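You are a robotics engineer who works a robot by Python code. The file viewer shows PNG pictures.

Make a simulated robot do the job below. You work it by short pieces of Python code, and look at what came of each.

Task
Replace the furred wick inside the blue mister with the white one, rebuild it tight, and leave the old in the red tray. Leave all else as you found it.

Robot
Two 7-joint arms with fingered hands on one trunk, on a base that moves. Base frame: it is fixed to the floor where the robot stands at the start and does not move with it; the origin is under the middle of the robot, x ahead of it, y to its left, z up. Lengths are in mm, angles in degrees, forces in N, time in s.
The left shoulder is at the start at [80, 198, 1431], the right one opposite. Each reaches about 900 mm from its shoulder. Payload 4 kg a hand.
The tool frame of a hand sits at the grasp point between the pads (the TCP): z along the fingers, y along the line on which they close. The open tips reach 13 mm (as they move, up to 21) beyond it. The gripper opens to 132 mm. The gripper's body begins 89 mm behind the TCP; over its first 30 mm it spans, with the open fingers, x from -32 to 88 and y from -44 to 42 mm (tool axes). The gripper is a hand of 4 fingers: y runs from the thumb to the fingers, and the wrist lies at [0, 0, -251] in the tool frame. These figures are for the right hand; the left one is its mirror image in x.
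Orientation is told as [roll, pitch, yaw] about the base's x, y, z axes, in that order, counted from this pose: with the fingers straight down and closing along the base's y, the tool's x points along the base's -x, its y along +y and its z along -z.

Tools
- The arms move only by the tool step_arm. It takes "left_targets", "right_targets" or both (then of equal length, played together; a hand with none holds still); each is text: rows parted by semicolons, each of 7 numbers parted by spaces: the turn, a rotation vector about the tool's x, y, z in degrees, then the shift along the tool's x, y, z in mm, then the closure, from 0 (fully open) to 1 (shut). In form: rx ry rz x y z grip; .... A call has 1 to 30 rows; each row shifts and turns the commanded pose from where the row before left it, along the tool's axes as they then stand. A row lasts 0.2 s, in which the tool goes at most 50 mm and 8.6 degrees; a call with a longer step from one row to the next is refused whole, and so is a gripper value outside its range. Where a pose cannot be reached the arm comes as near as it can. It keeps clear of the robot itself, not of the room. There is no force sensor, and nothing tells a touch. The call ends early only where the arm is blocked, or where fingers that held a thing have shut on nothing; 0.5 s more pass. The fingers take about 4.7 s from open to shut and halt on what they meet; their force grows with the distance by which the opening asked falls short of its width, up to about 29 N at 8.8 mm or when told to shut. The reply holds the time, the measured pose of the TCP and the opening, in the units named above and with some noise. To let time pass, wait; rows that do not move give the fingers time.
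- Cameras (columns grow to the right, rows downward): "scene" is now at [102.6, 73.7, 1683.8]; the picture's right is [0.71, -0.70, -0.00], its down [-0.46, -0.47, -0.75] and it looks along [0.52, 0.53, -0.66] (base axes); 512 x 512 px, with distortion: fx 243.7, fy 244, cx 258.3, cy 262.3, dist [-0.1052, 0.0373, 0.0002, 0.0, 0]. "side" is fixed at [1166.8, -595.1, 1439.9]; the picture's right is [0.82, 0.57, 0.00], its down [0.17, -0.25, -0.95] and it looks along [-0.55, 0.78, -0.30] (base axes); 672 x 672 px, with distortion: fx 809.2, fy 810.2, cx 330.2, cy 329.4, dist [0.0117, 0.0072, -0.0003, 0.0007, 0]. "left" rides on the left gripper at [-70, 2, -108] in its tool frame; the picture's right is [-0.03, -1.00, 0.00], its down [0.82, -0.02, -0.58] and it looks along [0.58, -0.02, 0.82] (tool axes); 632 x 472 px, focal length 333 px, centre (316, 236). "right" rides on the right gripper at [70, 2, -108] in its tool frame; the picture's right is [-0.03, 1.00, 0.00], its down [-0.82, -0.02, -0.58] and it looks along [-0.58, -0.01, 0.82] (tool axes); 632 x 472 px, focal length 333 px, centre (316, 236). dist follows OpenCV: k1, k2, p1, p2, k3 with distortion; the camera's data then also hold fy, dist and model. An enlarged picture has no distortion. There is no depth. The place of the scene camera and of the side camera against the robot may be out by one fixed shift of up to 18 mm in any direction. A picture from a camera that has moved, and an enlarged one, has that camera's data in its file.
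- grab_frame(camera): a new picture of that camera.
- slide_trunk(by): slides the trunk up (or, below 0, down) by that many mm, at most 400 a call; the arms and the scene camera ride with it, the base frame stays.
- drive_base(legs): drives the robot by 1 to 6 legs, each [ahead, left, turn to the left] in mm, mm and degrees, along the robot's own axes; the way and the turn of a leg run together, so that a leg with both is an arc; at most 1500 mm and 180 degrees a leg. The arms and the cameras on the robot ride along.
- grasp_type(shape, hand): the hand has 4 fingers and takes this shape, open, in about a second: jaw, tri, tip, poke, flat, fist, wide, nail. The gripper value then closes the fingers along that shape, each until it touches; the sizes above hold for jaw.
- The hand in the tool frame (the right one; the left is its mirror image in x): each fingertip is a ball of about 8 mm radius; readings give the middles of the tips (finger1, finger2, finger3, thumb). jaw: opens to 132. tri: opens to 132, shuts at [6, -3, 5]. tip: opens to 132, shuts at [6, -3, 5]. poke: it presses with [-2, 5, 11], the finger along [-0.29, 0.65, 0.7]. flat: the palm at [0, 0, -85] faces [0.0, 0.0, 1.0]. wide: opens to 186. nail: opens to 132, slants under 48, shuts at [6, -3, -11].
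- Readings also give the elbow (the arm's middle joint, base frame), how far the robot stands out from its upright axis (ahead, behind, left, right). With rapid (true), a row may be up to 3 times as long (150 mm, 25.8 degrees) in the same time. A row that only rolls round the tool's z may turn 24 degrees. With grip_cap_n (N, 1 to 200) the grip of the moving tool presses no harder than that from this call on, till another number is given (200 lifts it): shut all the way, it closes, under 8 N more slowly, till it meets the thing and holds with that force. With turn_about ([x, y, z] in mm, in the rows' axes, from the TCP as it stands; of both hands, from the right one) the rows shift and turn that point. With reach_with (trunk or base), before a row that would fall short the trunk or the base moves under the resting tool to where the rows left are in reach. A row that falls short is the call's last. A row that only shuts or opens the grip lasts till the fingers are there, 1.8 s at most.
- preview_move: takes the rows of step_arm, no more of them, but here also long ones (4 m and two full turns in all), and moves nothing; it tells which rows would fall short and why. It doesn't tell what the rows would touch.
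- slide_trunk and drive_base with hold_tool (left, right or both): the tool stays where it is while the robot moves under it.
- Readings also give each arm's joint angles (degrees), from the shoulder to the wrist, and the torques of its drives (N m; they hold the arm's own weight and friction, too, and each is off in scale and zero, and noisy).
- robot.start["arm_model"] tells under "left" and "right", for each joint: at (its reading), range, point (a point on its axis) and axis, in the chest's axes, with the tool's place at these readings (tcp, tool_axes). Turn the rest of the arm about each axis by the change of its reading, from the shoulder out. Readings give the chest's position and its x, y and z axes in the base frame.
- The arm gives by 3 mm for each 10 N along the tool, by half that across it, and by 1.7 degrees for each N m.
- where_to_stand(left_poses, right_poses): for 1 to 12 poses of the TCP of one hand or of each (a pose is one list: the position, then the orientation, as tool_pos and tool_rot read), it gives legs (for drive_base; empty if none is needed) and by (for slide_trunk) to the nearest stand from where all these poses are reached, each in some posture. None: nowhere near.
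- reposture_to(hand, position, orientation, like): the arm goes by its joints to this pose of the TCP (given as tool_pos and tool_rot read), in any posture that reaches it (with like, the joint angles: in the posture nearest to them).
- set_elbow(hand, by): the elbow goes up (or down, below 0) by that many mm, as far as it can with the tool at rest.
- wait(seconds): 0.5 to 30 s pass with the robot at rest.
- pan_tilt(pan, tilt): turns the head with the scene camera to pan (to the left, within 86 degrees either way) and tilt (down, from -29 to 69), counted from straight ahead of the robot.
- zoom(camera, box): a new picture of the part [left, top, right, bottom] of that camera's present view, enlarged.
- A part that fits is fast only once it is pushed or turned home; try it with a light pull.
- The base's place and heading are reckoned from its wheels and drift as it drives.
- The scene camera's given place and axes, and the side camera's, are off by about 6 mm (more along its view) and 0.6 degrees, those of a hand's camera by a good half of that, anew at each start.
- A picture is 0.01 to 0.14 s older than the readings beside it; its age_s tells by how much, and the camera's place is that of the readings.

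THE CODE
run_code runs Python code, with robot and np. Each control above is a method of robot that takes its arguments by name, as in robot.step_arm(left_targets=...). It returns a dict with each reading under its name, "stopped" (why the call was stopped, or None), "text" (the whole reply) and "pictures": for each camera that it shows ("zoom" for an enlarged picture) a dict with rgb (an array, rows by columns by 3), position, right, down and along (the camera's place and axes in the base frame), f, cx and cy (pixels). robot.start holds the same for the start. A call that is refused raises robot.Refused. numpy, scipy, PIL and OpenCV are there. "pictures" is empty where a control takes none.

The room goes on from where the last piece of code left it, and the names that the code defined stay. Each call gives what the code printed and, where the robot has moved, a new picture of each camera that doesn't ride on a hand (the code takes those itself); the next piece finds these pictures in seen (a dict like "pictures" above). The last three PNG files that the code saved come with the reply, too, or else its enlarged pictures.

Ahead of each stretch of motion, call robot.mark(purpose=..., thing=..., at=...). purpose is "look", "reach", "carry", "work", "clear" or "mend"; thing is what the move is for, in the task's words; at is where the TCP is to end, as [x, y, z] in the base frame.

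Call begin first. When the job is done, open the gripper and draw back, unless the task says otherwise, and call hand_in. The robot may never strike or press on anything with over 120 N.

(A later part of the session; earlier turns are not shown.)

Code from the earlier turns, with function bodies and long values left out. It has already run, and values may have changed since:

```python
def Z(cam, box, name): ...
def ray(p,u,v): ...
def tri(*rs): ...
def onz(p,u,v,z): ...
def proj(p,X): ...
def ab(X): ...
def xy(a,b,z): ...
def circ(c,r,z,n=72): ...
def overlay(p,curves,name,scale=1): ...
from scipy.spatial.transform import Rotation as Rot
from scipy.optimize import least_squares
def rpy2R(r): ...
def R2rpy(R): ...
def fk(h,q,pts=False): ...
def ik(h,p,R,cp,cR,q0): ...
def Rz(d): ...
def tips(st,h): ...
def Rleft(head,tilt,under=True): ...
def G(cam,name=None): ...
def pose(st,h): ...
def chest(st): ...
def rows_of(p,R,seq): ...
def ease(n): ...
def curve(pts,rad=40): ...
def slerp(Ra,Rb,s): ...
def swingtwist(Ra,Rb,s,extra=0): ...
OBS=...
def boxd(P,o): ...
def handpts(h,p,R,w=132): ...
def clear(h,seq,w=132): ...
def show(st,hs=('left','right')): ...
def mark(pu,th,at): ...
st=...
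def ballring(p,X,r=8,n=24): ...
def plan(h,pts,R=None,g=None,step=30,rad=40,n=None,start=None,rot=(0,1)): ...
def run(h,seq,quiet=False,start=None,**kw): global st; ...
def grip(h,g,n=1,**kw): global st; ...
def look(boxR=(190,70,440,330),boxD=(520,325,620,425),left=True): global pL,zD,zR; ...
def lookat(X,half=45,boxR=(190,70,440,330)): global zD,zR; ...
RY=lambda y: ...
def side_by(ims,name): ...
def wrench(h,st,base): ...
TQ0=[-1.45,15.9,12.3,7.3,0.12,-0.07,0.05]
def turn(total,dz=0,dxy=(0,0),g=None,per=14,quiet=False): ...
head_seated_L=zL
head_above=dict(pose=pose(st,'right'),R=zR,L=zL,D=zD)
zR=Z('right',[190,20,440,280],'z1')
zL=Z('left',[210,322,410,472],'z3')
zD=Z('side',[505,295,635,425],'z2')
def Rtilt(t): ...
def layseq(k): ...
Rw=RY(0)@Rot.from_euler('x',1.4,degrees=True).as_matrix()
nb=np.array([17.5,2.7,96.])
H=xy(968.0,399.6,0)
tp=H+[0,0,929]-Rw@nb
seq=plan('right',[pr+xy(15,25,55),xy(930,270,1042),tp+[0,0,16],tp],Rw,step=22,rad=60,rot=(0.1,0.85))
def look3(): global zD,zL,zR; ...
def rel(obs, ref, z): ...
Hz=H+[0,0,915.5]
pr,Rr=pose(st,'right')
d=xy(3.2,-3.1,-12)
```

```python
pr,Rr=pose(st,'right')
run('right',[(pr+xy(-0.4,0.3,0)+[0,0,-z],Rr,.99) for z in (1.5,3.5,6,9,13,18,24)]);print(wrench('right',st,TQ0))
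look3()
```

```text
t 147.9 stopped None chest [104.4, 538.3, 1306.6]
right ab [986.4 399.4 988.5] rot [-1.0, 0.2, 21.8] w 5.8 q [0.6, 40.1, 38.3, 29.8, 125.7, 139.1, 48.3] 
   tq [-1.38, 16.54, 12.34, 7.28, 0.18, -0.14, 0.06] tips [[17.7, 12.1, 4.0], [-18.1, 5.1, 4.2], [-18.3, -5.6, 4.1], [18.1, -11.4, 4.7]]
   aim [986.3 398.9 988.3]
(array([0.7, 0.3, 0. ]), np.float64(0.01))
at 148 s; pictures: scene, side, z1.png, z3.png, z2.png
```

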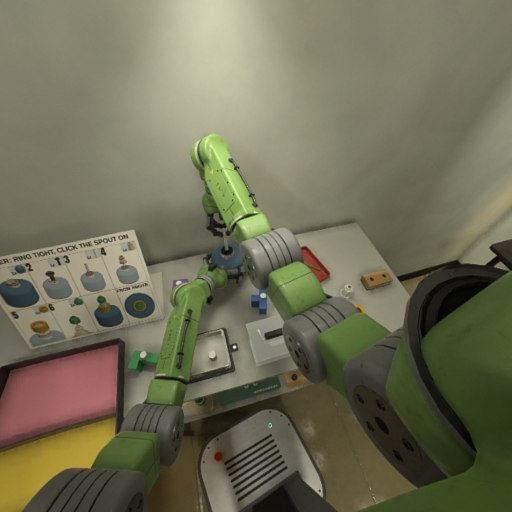

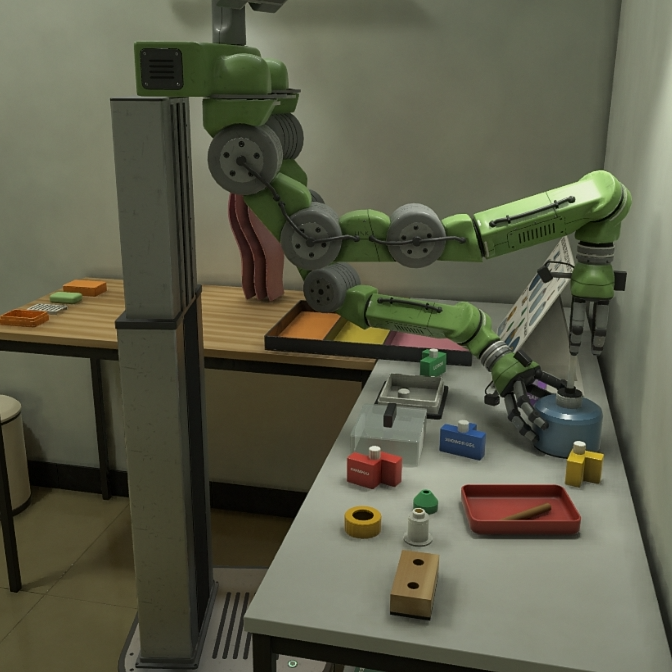

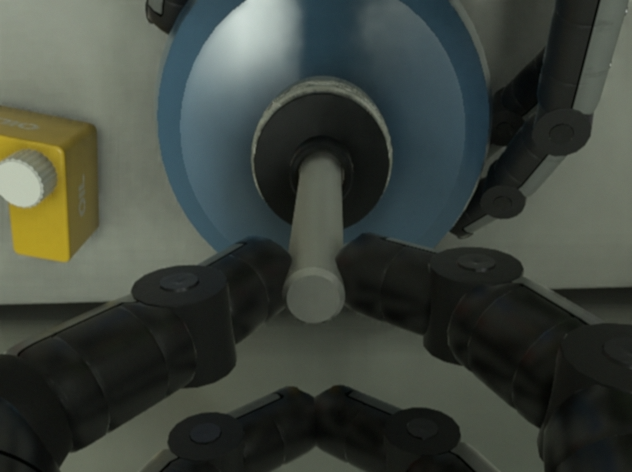

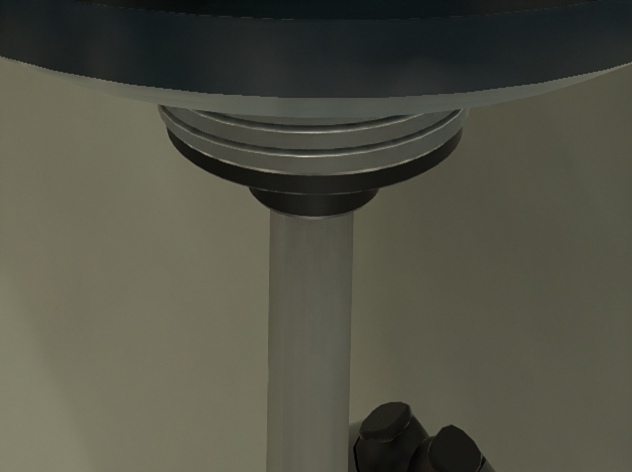

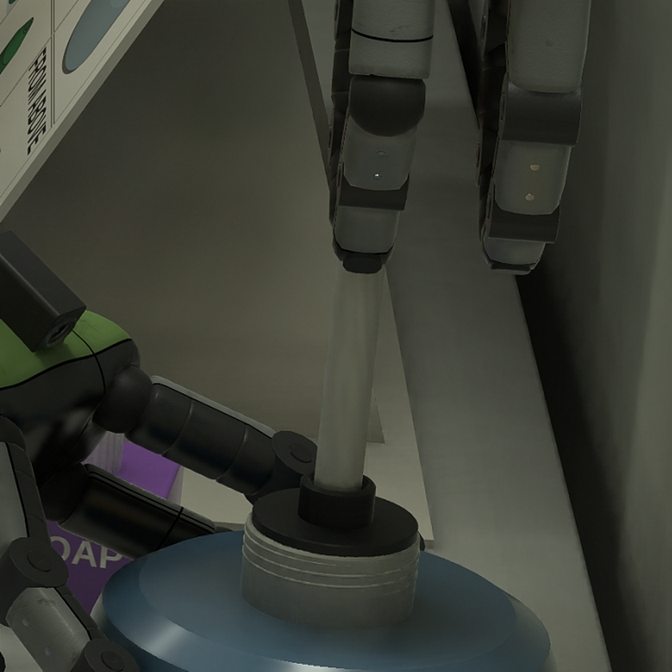

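```python
pr,Rr=pose(st,'right')
run('right',[(pr+xy(-0.7,-0.5,0)*z/57+[0,0,-z],Rr,.99) for z in (5,12,20,28,36,43,48,52,55,57)]);print(wrench('right',st,TQ0))
look3()
```

```text
t 150.2 stopped None chest [104.3, 538.3, 1306.6]
right ab [989.5 397.3 930.1] rot [-1.0, 0.2, 21.8] w 5.8 q [0.8, 39.3, 29.5, 34.1, 132.3, 129.5, 54.8] 
   tq [-1.36, 17.03, 12.06, 6.66, -0.01, -0.13, 0.07] tips [[17.7, 12.1, 4.0], [-18.1, 5.1, 4.2], [-18.3, -5.6, 4.1], [18.1, -11.4, 4.7]]
   aim [985.7 398.9 931.5]
(array([-0. , -0.5,  0. ]), np.float64(0.02))
at 150 s; pictures: scene, side, z1.png, z3.png, z2.png
```

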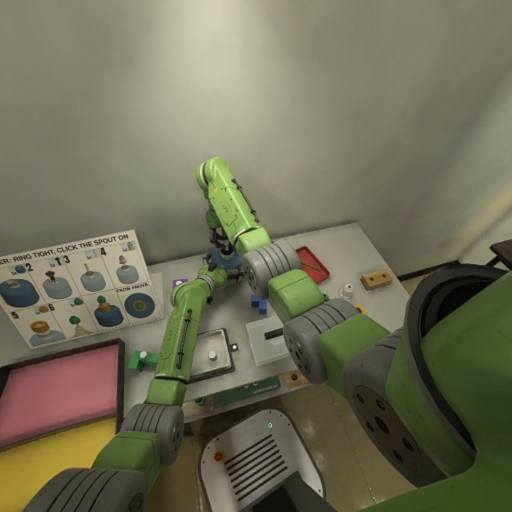

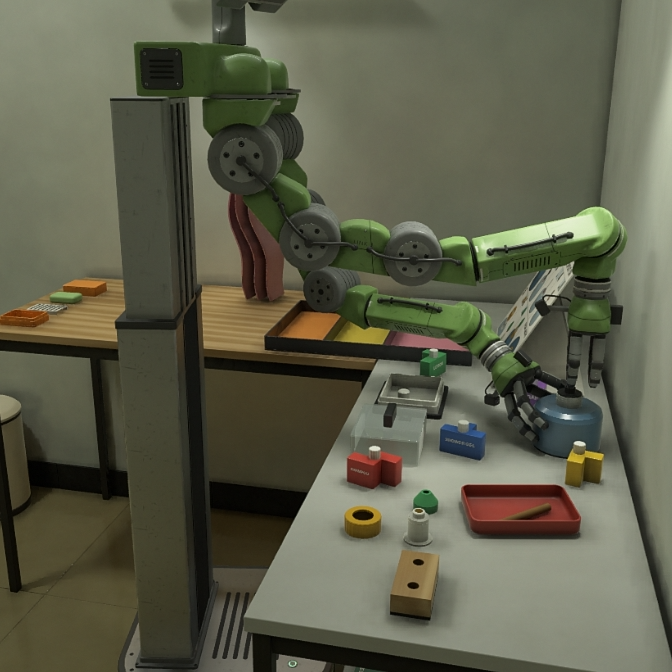

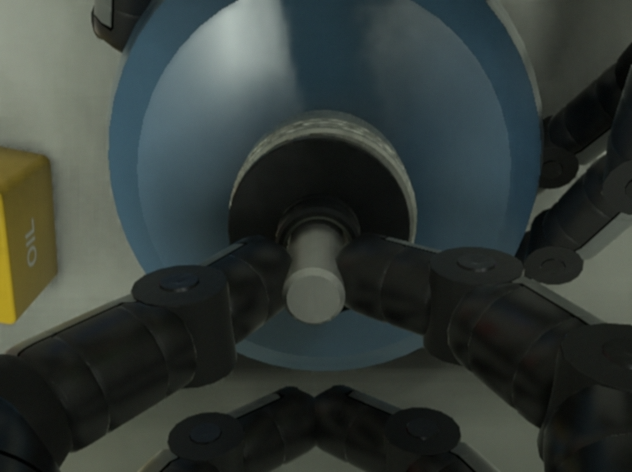

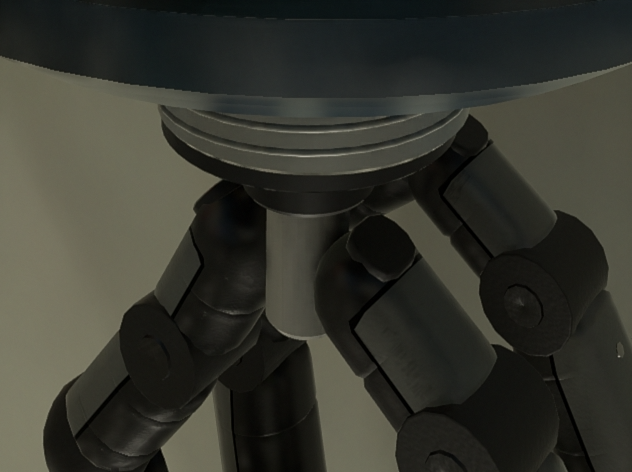

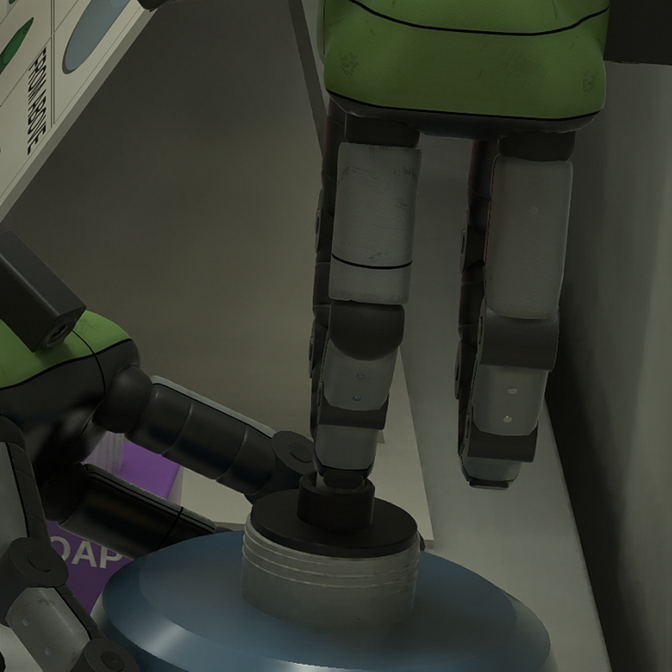

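```python
grip('right',0.76)
pr,Rr=pose(st,'right')
del OBS['wick']
Ph=xy(755,29.5,0)
seq=plan('right',[pr+[0,0,55],xy(880,260,980),Ph+[0,0,920],Ph+[0,0,862]],RY(0),step=22,rad=50,rot=(0.15,0.8))
print(len(seq),clear('right',seq))
mark('reach','white mister head',Ph+[0,0,830])
run('right',seq+[seq[-1]])
lookat(Ph+[0,0,845])
overlay(zR,[circ(Ph,r,z,30) for r,z in [(6,847),(15,838),(21,806)]]+ballring(zR,tips(st,'right')),'z1',1.5)
a=Z('side',[520,325,620,425],'z3');b=Z('left',[210,322,410,472],'z3');side_by([a['rgb'],b['rgb']],'z3')
```

```text
t 151.6 stopped None chest [104.3, 538.3, 1306.6]
right ab [989.4 397.1 929.9] rot [-1.0, 0.1, 21.8] w 30.9 q [0.8, 39.2, 29.6, 34.2, 132.3, 129.5, 54.8] 
   tq [-1.87, 17.16, 12.3, 7.0, 0.05, -0.04, 0.1] tips [[17.7, 23.9, 5.8], [-17.6, 22.9, 5.1], [-17.9, -22.5, 4.5], [18.3, -24.4, 4.9]]
25 {'wall': 12, 'table': 46, 'tray': 31, 'block': 48, 'spout': 41, 'ring': 40, 'head': 1}
t 157.0 stopped None chest [103.7, 537.9, 1306.0]
right ab [753.2  29.4 865.8] rot [-0.3, 0.4, 22.0] w 31.1 q [49.3, -15.5, 73.5, 45.0, 133.2, 129.0, 6.7] 
   tq [-1.18, 8.37, 11.64, 7.36, 0.17, -0.12, 0.1] tips [[17.7, 23.9, 5.8], [-17.5, 24.5, 4.8], [-17.9, -22.5, 4.5], [18.3, -24.4, 4.9]]
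   aim [755.   29.5 862. ]
at 157 s; pictures: scene, side, z2.png, z1.png, z3.png
```

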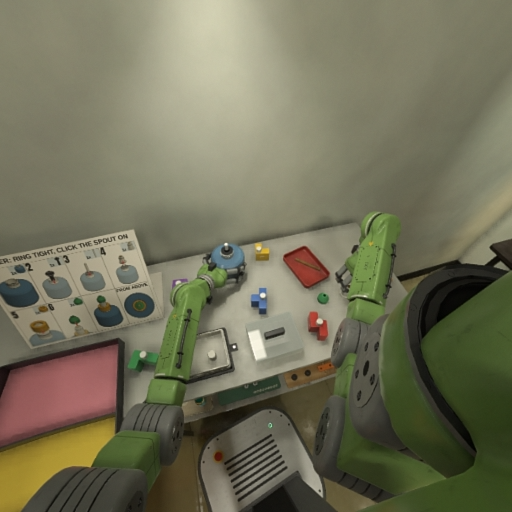

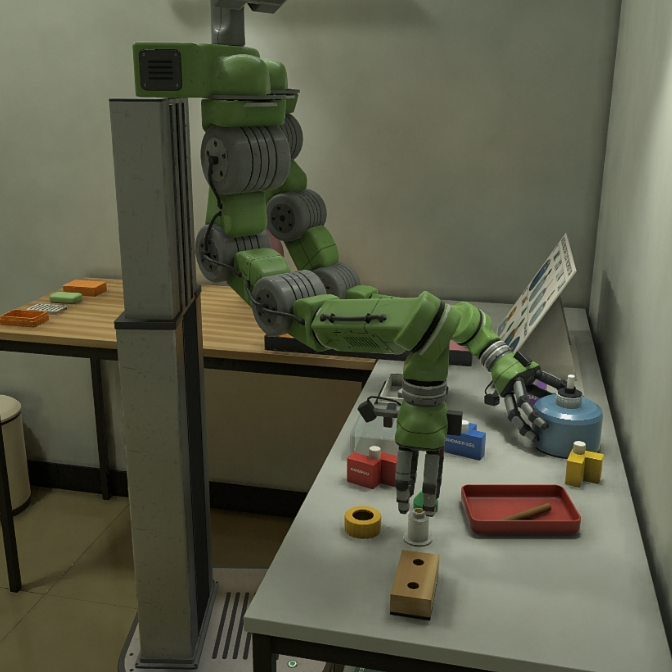

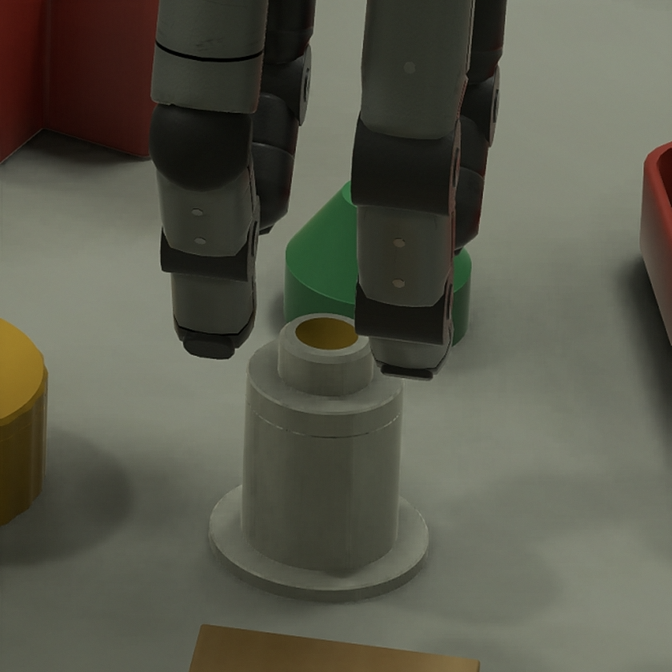

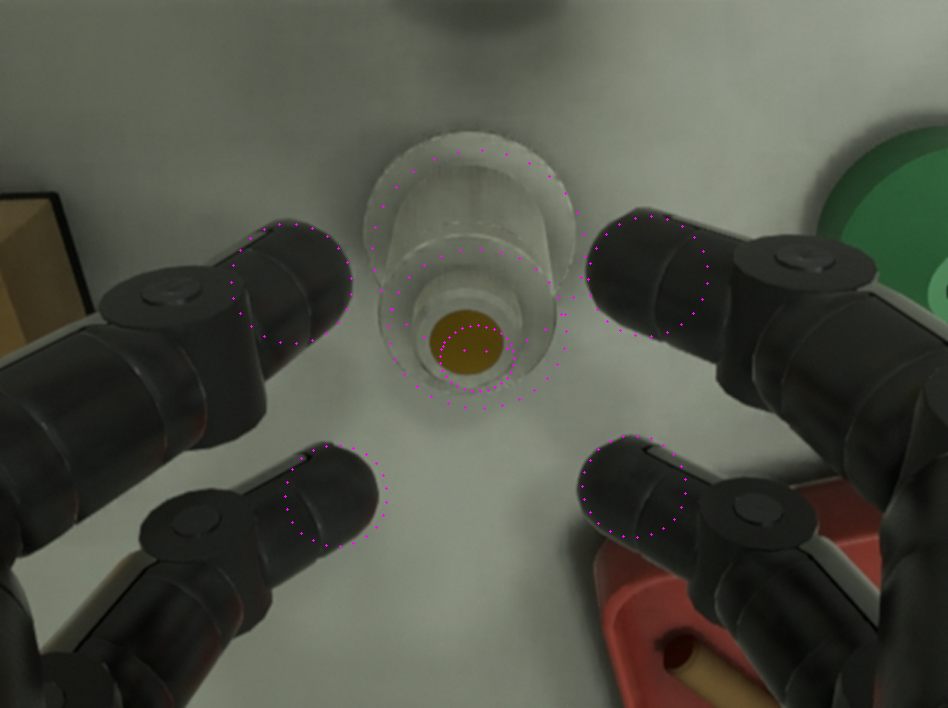

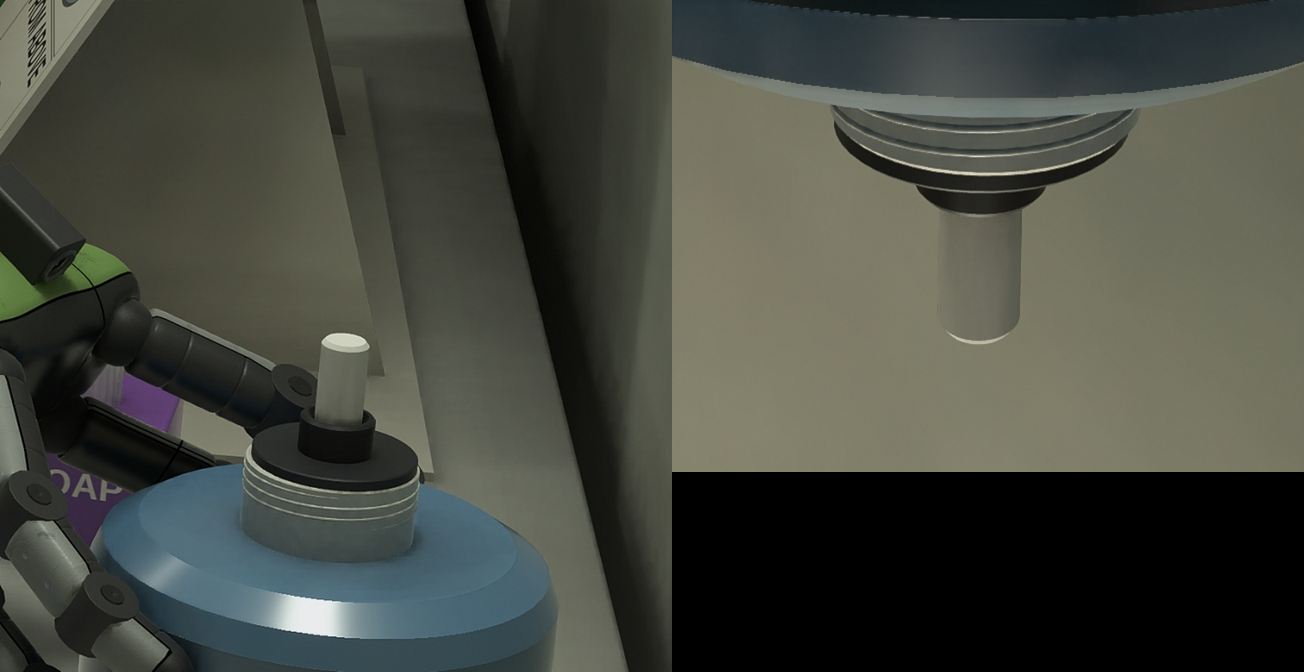

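```python
pr,Rr=pose(st,'right')
run('right',plan('right',[xy(753.2,28.5,831)],RY(0),step=8))
grip('right',0.99,grip_cap_n=12)
zR0=Z('right',[190,70,440,330],'z1');head_grip2=pose(st,'right')
lookat(Ph+[0,0,845]);side_by([head_above['R']['rgb'],zR['rgb']],'z1')
```

```text
t 158.4 stopped None chest [103.7, 537.9, 1305.9]
right ab [755.7  27.3 832.3] rot [0.0, -0.3, 21.9] w 31.1 q [49.7, -13.9, 67.1, 46.1, 137.7, 122.8, 10.2] 
   tq [-1.64, 9.51, 11.55, 7.21, 0.15, -0.1, 0.1] tips [[17.7, 23.9, 5.8], [-17.5, 24.5, 4.8], [-17.9, -22.5, 4.5], [18.3, -24.4, 4.9]]
   aim [753.2  28.5 831. ]
t 160.2 stopped None chest [103.7, 537.9, 1305.9]
right ab [755.7  27.2 832.4] rot [0.0, -0.3, 21.9] w 5.2 q [49.7, -13.9, 67.1, 46.1, 137.8, 122.8, 10.3] 
   tq [-1.62, 9.11, 12.0, 7.37, 0.09, -0.04, 0.03] tips [[17.9, 6.7, 3.6], [-18.3, 8.2, 4.0], [-18.2, -9.7, 4.0], [19.3, -7.0, 4.1]]
at 160 s; pictures: scene, side, z2.png, z1.png
```

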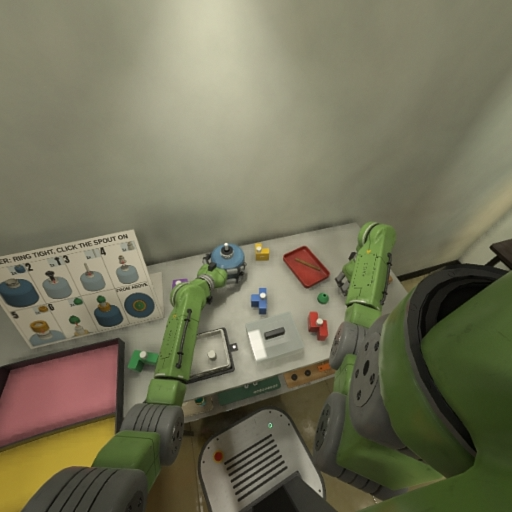

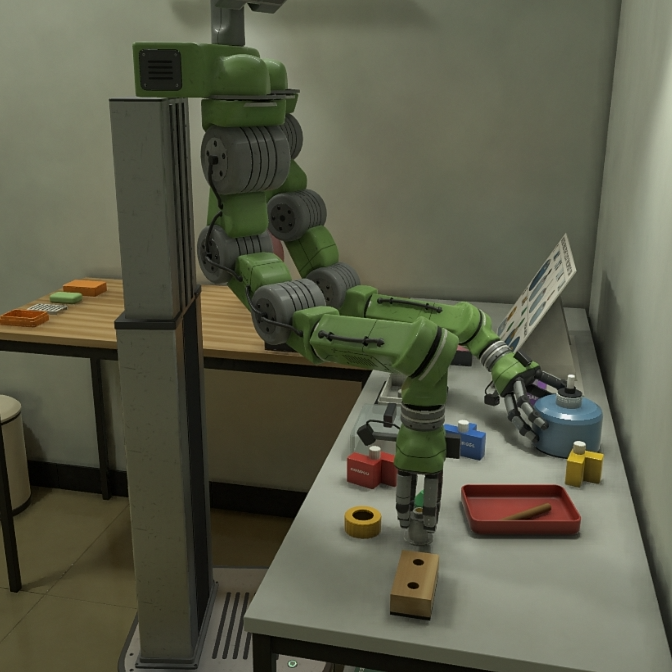

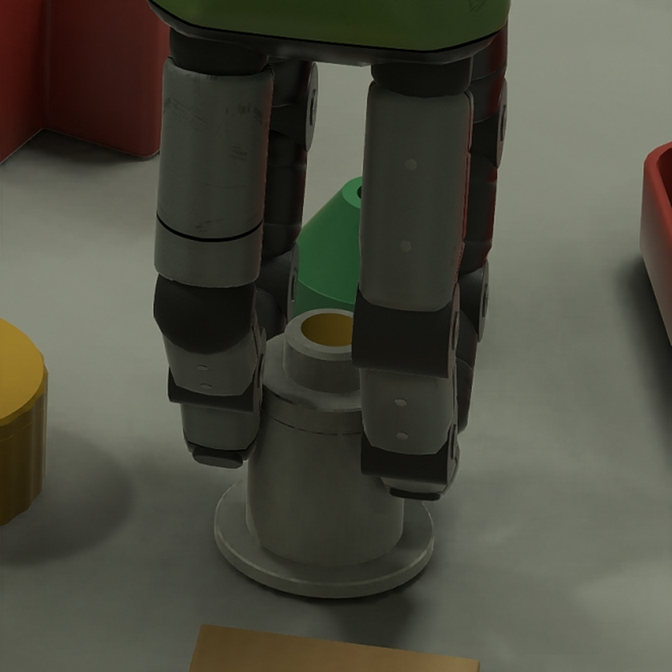

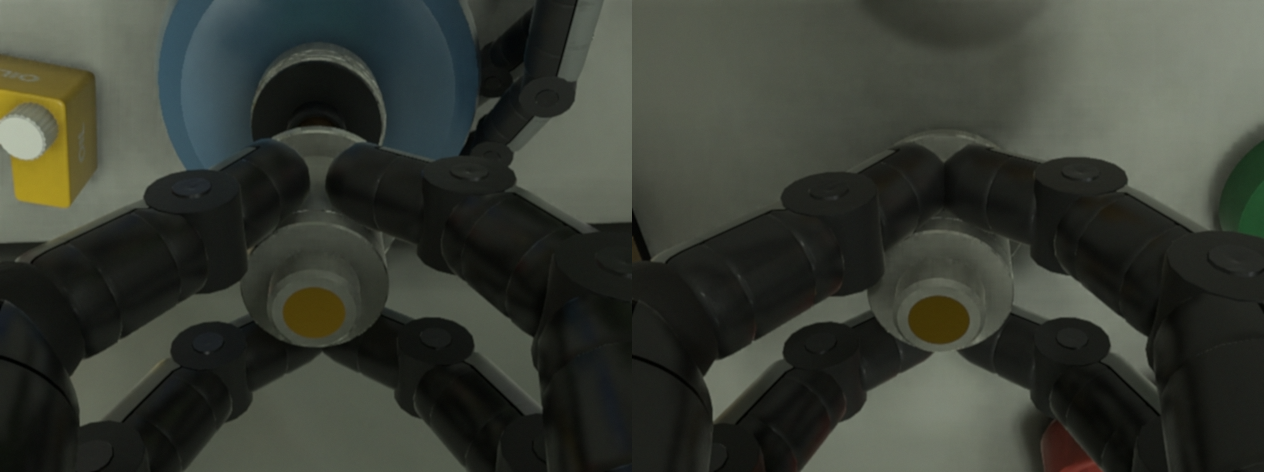

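```python
pr,Rr=pose(st,'right')
mark('carry','white mister head (onto the holder)',H+[0,0,935])
run('right',plan('right',[pr+[0,0,30]],step=8))
zR=Z('right',[190,70,440,330],'z1')
def disc(p):
    im=p['rgb'].astype(int);m=(im[...,0]>im[...,2]*2.2+8)&(im[...,1]>im[...,2]*1.6);m[:270]=0;m[370:]=0;m[:,:260]=0;m[:,360:]=0
    v,u=np.nonzero(m);return (u.mean(),v.mean(),len(u)) if len(u) else (0,0,0)
d0,d1=disc(zR0),disc(zR);print(d0,d1)
if abs(d0[0]-d1[0])+abs(d0[1]-d1[1])<6:
    pr,Rr=pose(st,'right');tp=xy(968.8,399.3,976)
    seq=plan('right',[pr+xy(0,0,60),xy(880,260,995),tp+[0,0,22],tp],RY(0),step=21,rad=50)
    run('right',seq+[seq[-1]])
look3()
```

```text
t 161.4 stopped None chest [103.7, 537.8, 1305.9]
right ab [752.5  27.7 860. ] rot [0.0, -0.3, 21.9] w 4.6 q [49.9, -15.2, 71.9, 46.0, 134.4, 128.3, 6.7] 
   tq [-1.99, 9.24, 11.94, 6.88, 0.03, 0.02, 0.06] tips [[17.7, 7.2, 4.4], [-17.9, 8.5, 4.4], [-18.4, -9.2, 4.9], [19.3, -7.0, 4.1]]
   aim [755.7  27.2 862.4]
(np.float64(306.3170397441754), np.float64(319.4837825491092), 2189) (np.float64(304.556950255695), np.float64(318.9767549976755), 2151)
t 166.8 stopped None chest [103.2, 539.7, 1306.7]
right ab [969.1 400.8 977.6] rot [-0.1, -0.1, 22.3] w 6.3 q [0.4, 32.1, 46.5, 30.3, 126.3, 139.4, 48.1] 
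   tq [-1.44, 16.0, 12.43, 7.65, 0.17, -0.06, 0.09] tips [[17.8, 6.0, 4.0], [-18.9, 8.8, 4.4], [-18.4, -9.2, 4.9], [18.7, -6.6, 2.8]]
   aim [968.8 399.3 976. ]
at 167 s; pictures: scene, side, z1.png, z3.png, z2.png
```

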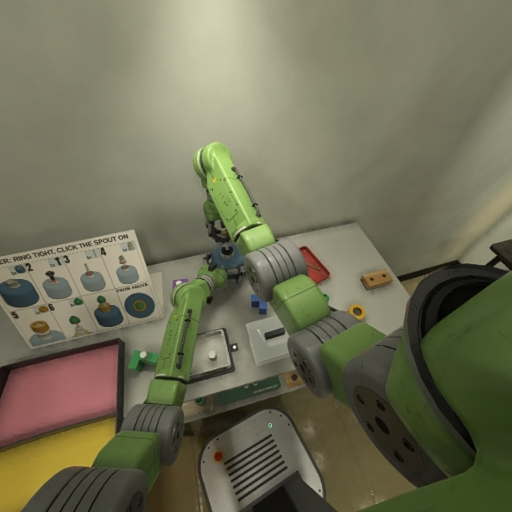

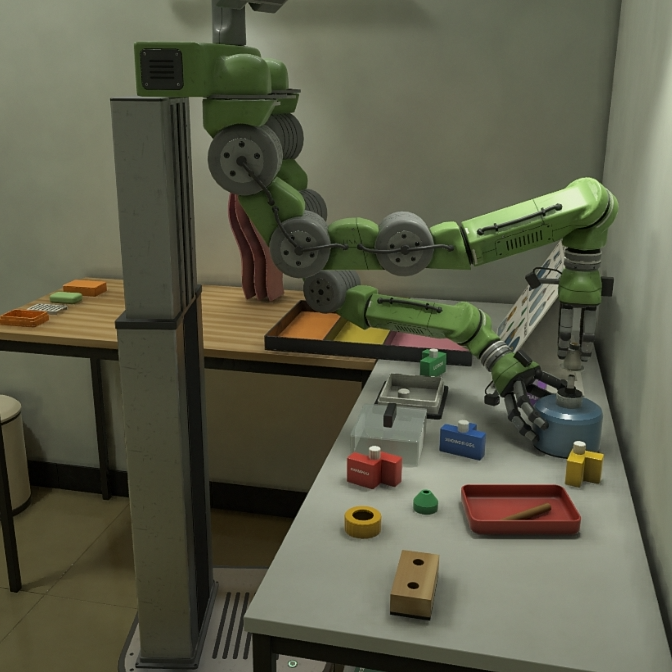

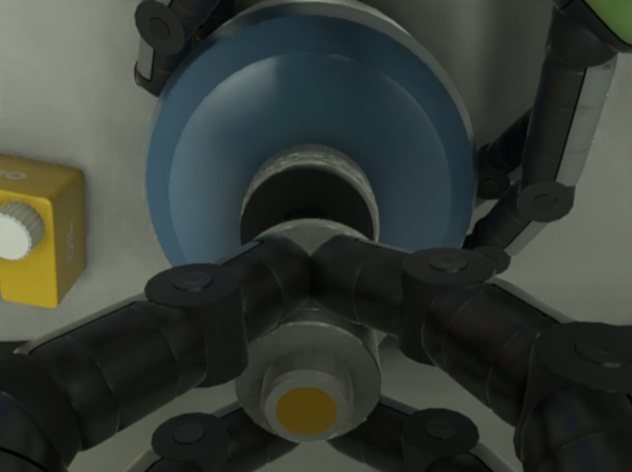

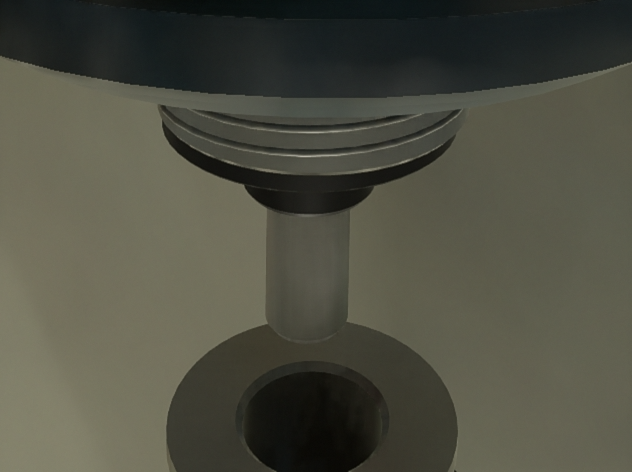

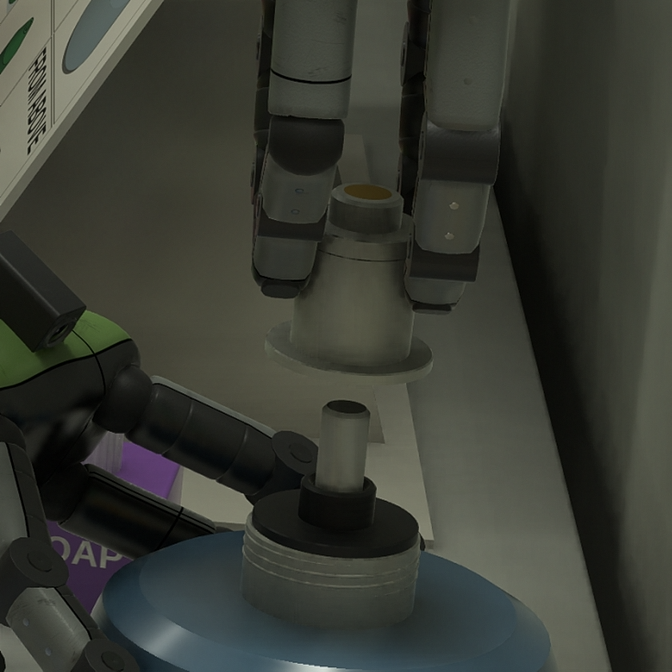

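```python
Hf=H+[0,0,907]
o1=rel([(zD,(336,517),(348,359),1),(zL,(309.5,135),(312,412),0)],Hf,950);print(o1)
o2=rel([(zD,(336,517),(367.5,191.5),1),(zR,(310,227),(306,410),0)],Hf,995);print(o2)
pr,Rr=pose(st,'right');d=xy(-o1[0][0]*0.9,-o1[0][1]*0.9,0)
run('right',[(pr+d*min(1,z/8)+[0,0,-z],Rr,.99) for z in (3,7,12,17,22,26,29,31)]);print(wrench('right',st,TQ0))
look3()
```

```text
(array([-0.6,  1.9, 43.3]), array([-0.,  0.,  0.,  0.,  0.]))
(array([ 0.1,  0.4, 89.8]), array([-0.  ,  0.  ,  0.  , -0.  ,  0.02]))
t 168.7 stopped None chest [103.1, 539.8, 1306.7]
right ab [969.2 398.2 945.6] rot [0.0, -0.1, 22.3] w 6.3 q [0.7, 31.4, 41.6, 33.2, 129.9, 134.4, 51.3] 
   tq [-1.69, 15.95, 12.34, 7.24, 0.18, -0.08, 0.1] tips [[17.8, 6.0, 4.0], [-18.9, 8.8, 4.4], [-18.4, -9.2, 4.9], [18.7, -6.6, 2.8]]
   aim [969.7 399.1 946.6]
(array([ 0.3,  0.3, -0.2]), np.float64(0.05))
at 169 s; pictures: scene, side, z1.png, z3.png, z2.png
```

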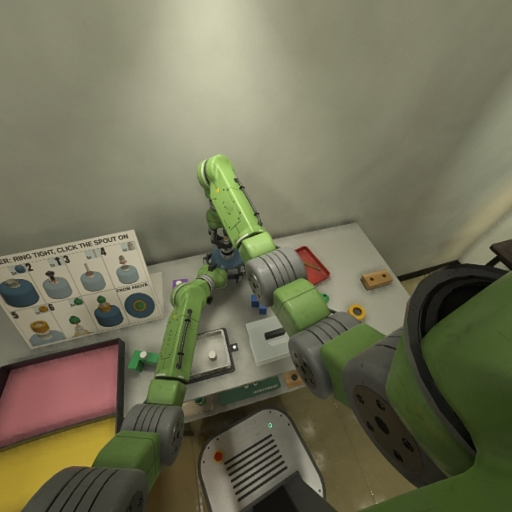

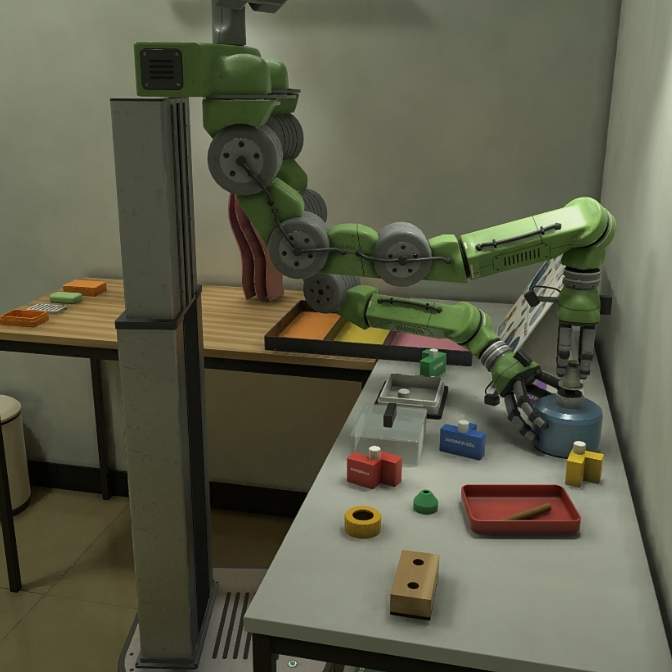

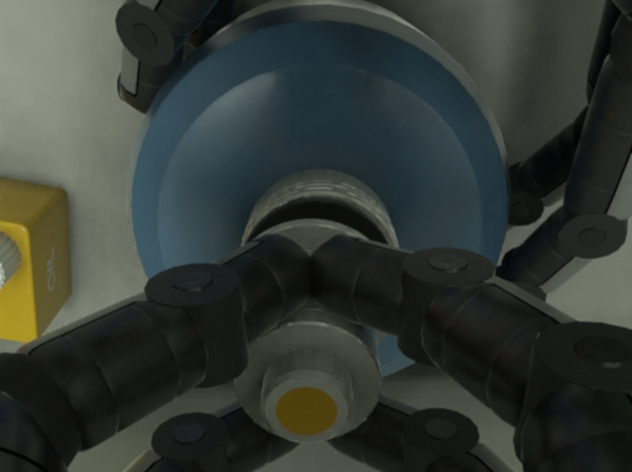

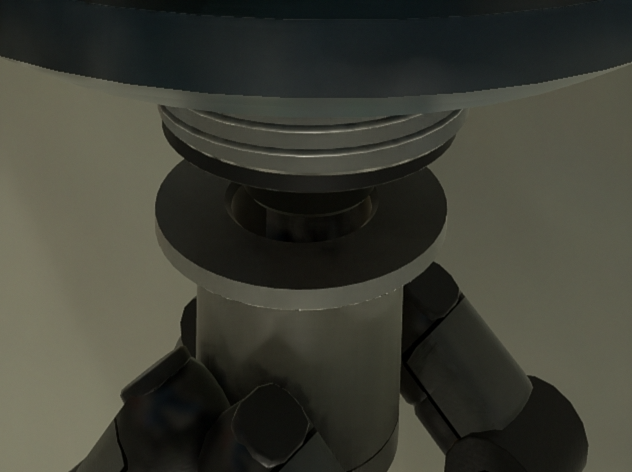

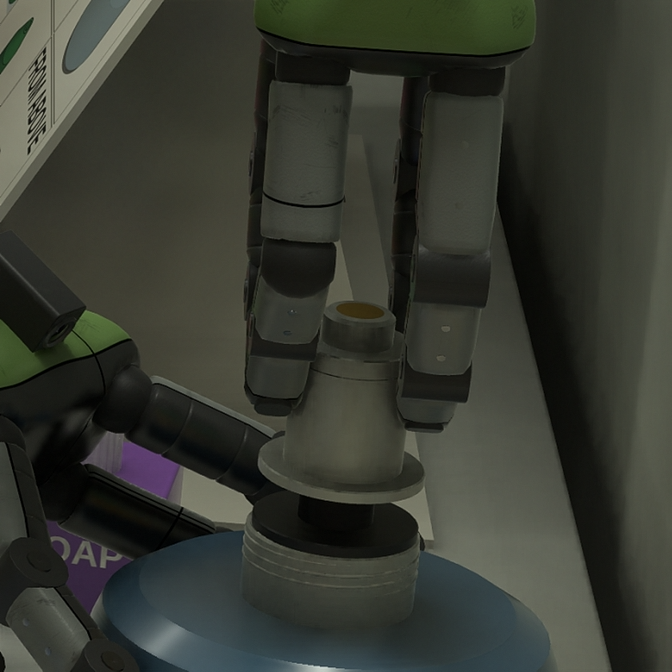

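```python
pr,Rr=pose(st,'right');d=xy(-0.5,1.5,0)
run('right',[(pr+d*min(1,z/1.5)+[0,0,-z],Rr,.99) for z in (0.7,1.5,3.5,6,8.5,10.5,12)]);print(wrench('right',st,TQ0))
look3();side_by([head_seated_L['rgb'],zL['rgb']],'z3')
```

```text
t 170.5 stopped None chest [103.1, 539.8, 1306.7]
right ab [968.2 399.9 933.4] rot [-0.1, -0.1, 22.3] w 6.3 q [0.5, 30.9, 40.0, 34.3, 131.1, 132.6, 52.7] 
   tq [-1.68, 15.74, 11.87, 7.15, 0.11, -0.04, 0.13] tips [[17.8, 6.0, 4.0], [-18.9, 8.8, 4.4], [-18.4, -9.2, 4.9], [18.7, -6.6, 2.8]]
   aim [968.7 399.7 933.6]
(array([-0.1,  0. , -0.5]), np.float64(0.08))
at 170 s; pictures: scene, side, z1.png, z2.png, z3.png
```

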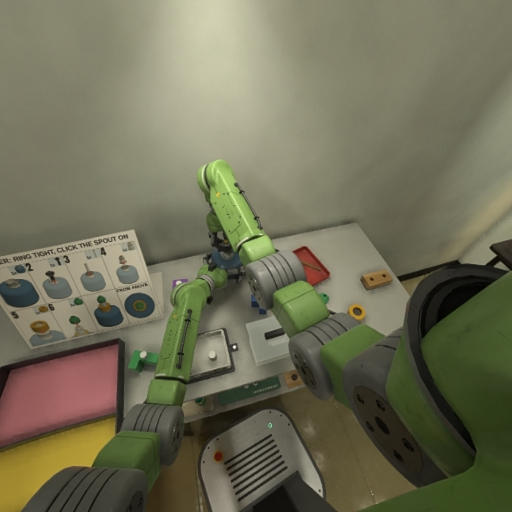

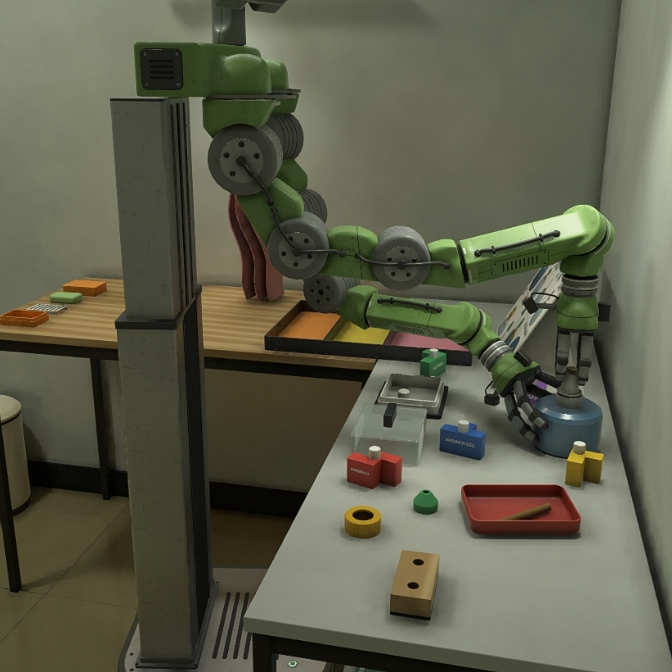

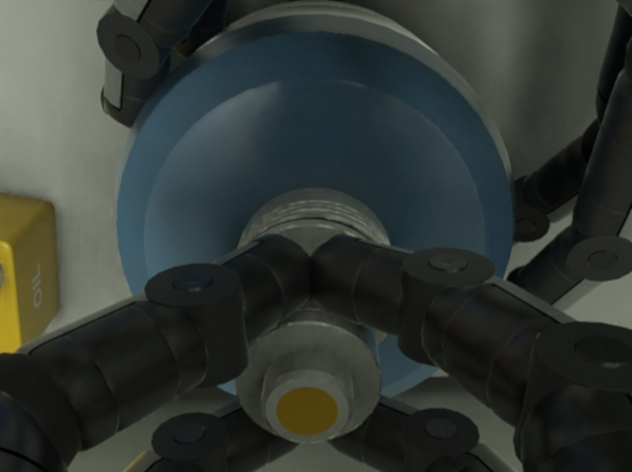

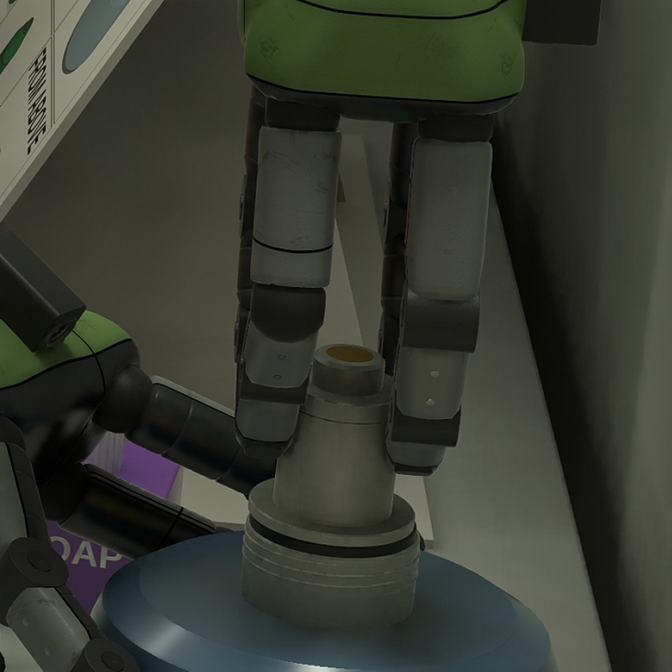

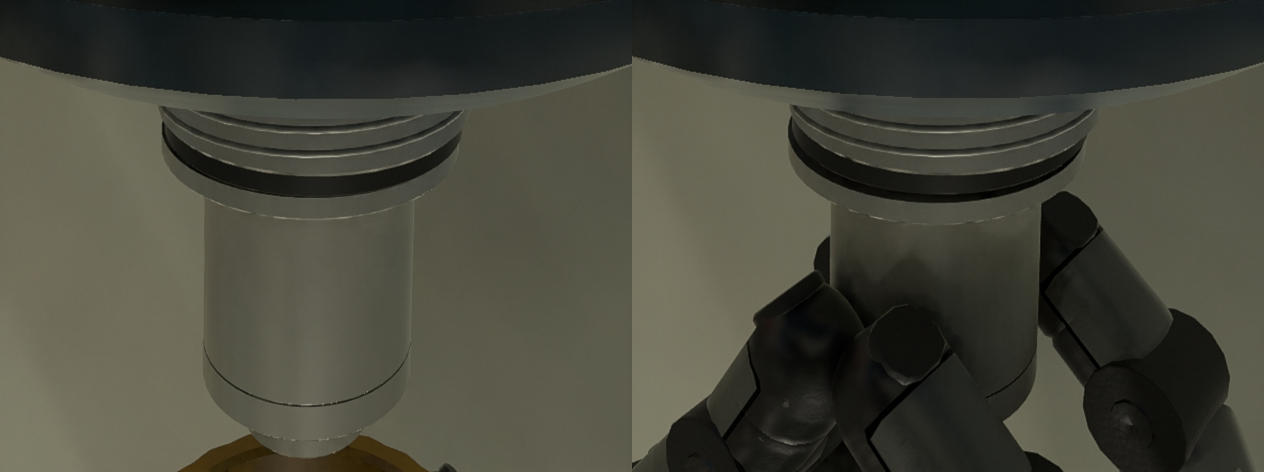

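```python
pr,Rr=pose(st,'right');d=xy(0.5,0.7,-1.0)
run('right',[(pr+d*.5,Rr,.99),(pr+d,Rr,.99)]);print(wrench('right',st,TQ0))
grip('right',0.76)
pr,Rr=pose(st,'right');del OBS['head']
Pr=xy(670.5,34.7,0)
seq=plan('right',[pr+[0,0,62],xy(860,260,990),Pr+[0,0,915],Pr+[0,0,850]],RY(10),g=0.5,step=23,rad=50,rot=(0.15,0.8))
print(len(seq),clear('right',seq))
mark('reach','yellow ring',Pr+[0,0,820])
run('right',seq+[seq[-1]],grip_cap_n=200)
lookat(Pr+[0,0,835])
overlay(zR,[circ(Pr,r,z,30) for r,z in [(16,826),(27,826)]]+ballring(zR,tips(st,'right')),'z1',1.5)
a=Z('side',[520,325,620,425],'z3');b=Z('left',[210,322,410,472],'z3');c=Z('scene',[205,230,249,274],'z3');side_by([a['rgb'],b['rgb'],c['rgb']],'z3')
```

```text
t 171.0 stopped None chest [102.9, 539.7, 1306.8]
right ab [968.7 401.4 932.7] rot [-0.1, -0.2, 22.3] w 6.4 q [0.5, 31.2, 39.6, 34.3, 131.3, 132.3, 53.0] 
   tq [-2.11, 15.42, 11.13, 6.34, 0.19, -0.1, 0.06] tips [[17.8, 6.0, 4.0], [-18.9, 8.8, 4.4], [-18.2, -9.7, 3.6], [18.7, -6.6, 2.8]]
   aim [968.7 400.6 932.4]
(array([ 0.6,  0.6, -2.5]), np.float64(0.01))
t 172.2 stopped None chest [103.1, 539.8, 1306.7]
right ab [969.3 399.9 931.7] rot [0.0, -0.1, 22.3] w 32.9 q [0.5, 31.2, 39.5, 34.3, 131.4, 132.3, 53.0] 
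   tq [-1.7, 16.24, 12.25, 7.07, 0.09, -0.03, 0.08] tips [[18.3, 24.5, 5.5], [-18.0, 23.3, 4.3], [-18.2, -24.4, 4.8], [18.1, -24.7, 5.1]]
26 {'wall': 33, 'table': 34, 'block': 57, 'spout': 47, 'ring': 12}
t 177.8 stopped None chest [103.6, 537.4, 1306.5]
right ab [669.9  34.4 852. ] rot [0.2, 0.2, 31.8] w 65.5 q [56.8, -30.8, 72.1, 63.7, 131.1, 133.0, -13.4] 
   tq [-1.46, 5.59, 11.23, 7.28, 0.15, -0.17, 0.11] tips [[17.6, 41.3, 4.8], [-17.9, 41.0, 5.2], [-18.0, -41.6, 4.8], [18.5, -41.0, 5.7]]
   aim [670.5  34.7 850. ]
at 178 s; pictures: scene, side, z2.png, z1.png, z3.png
```

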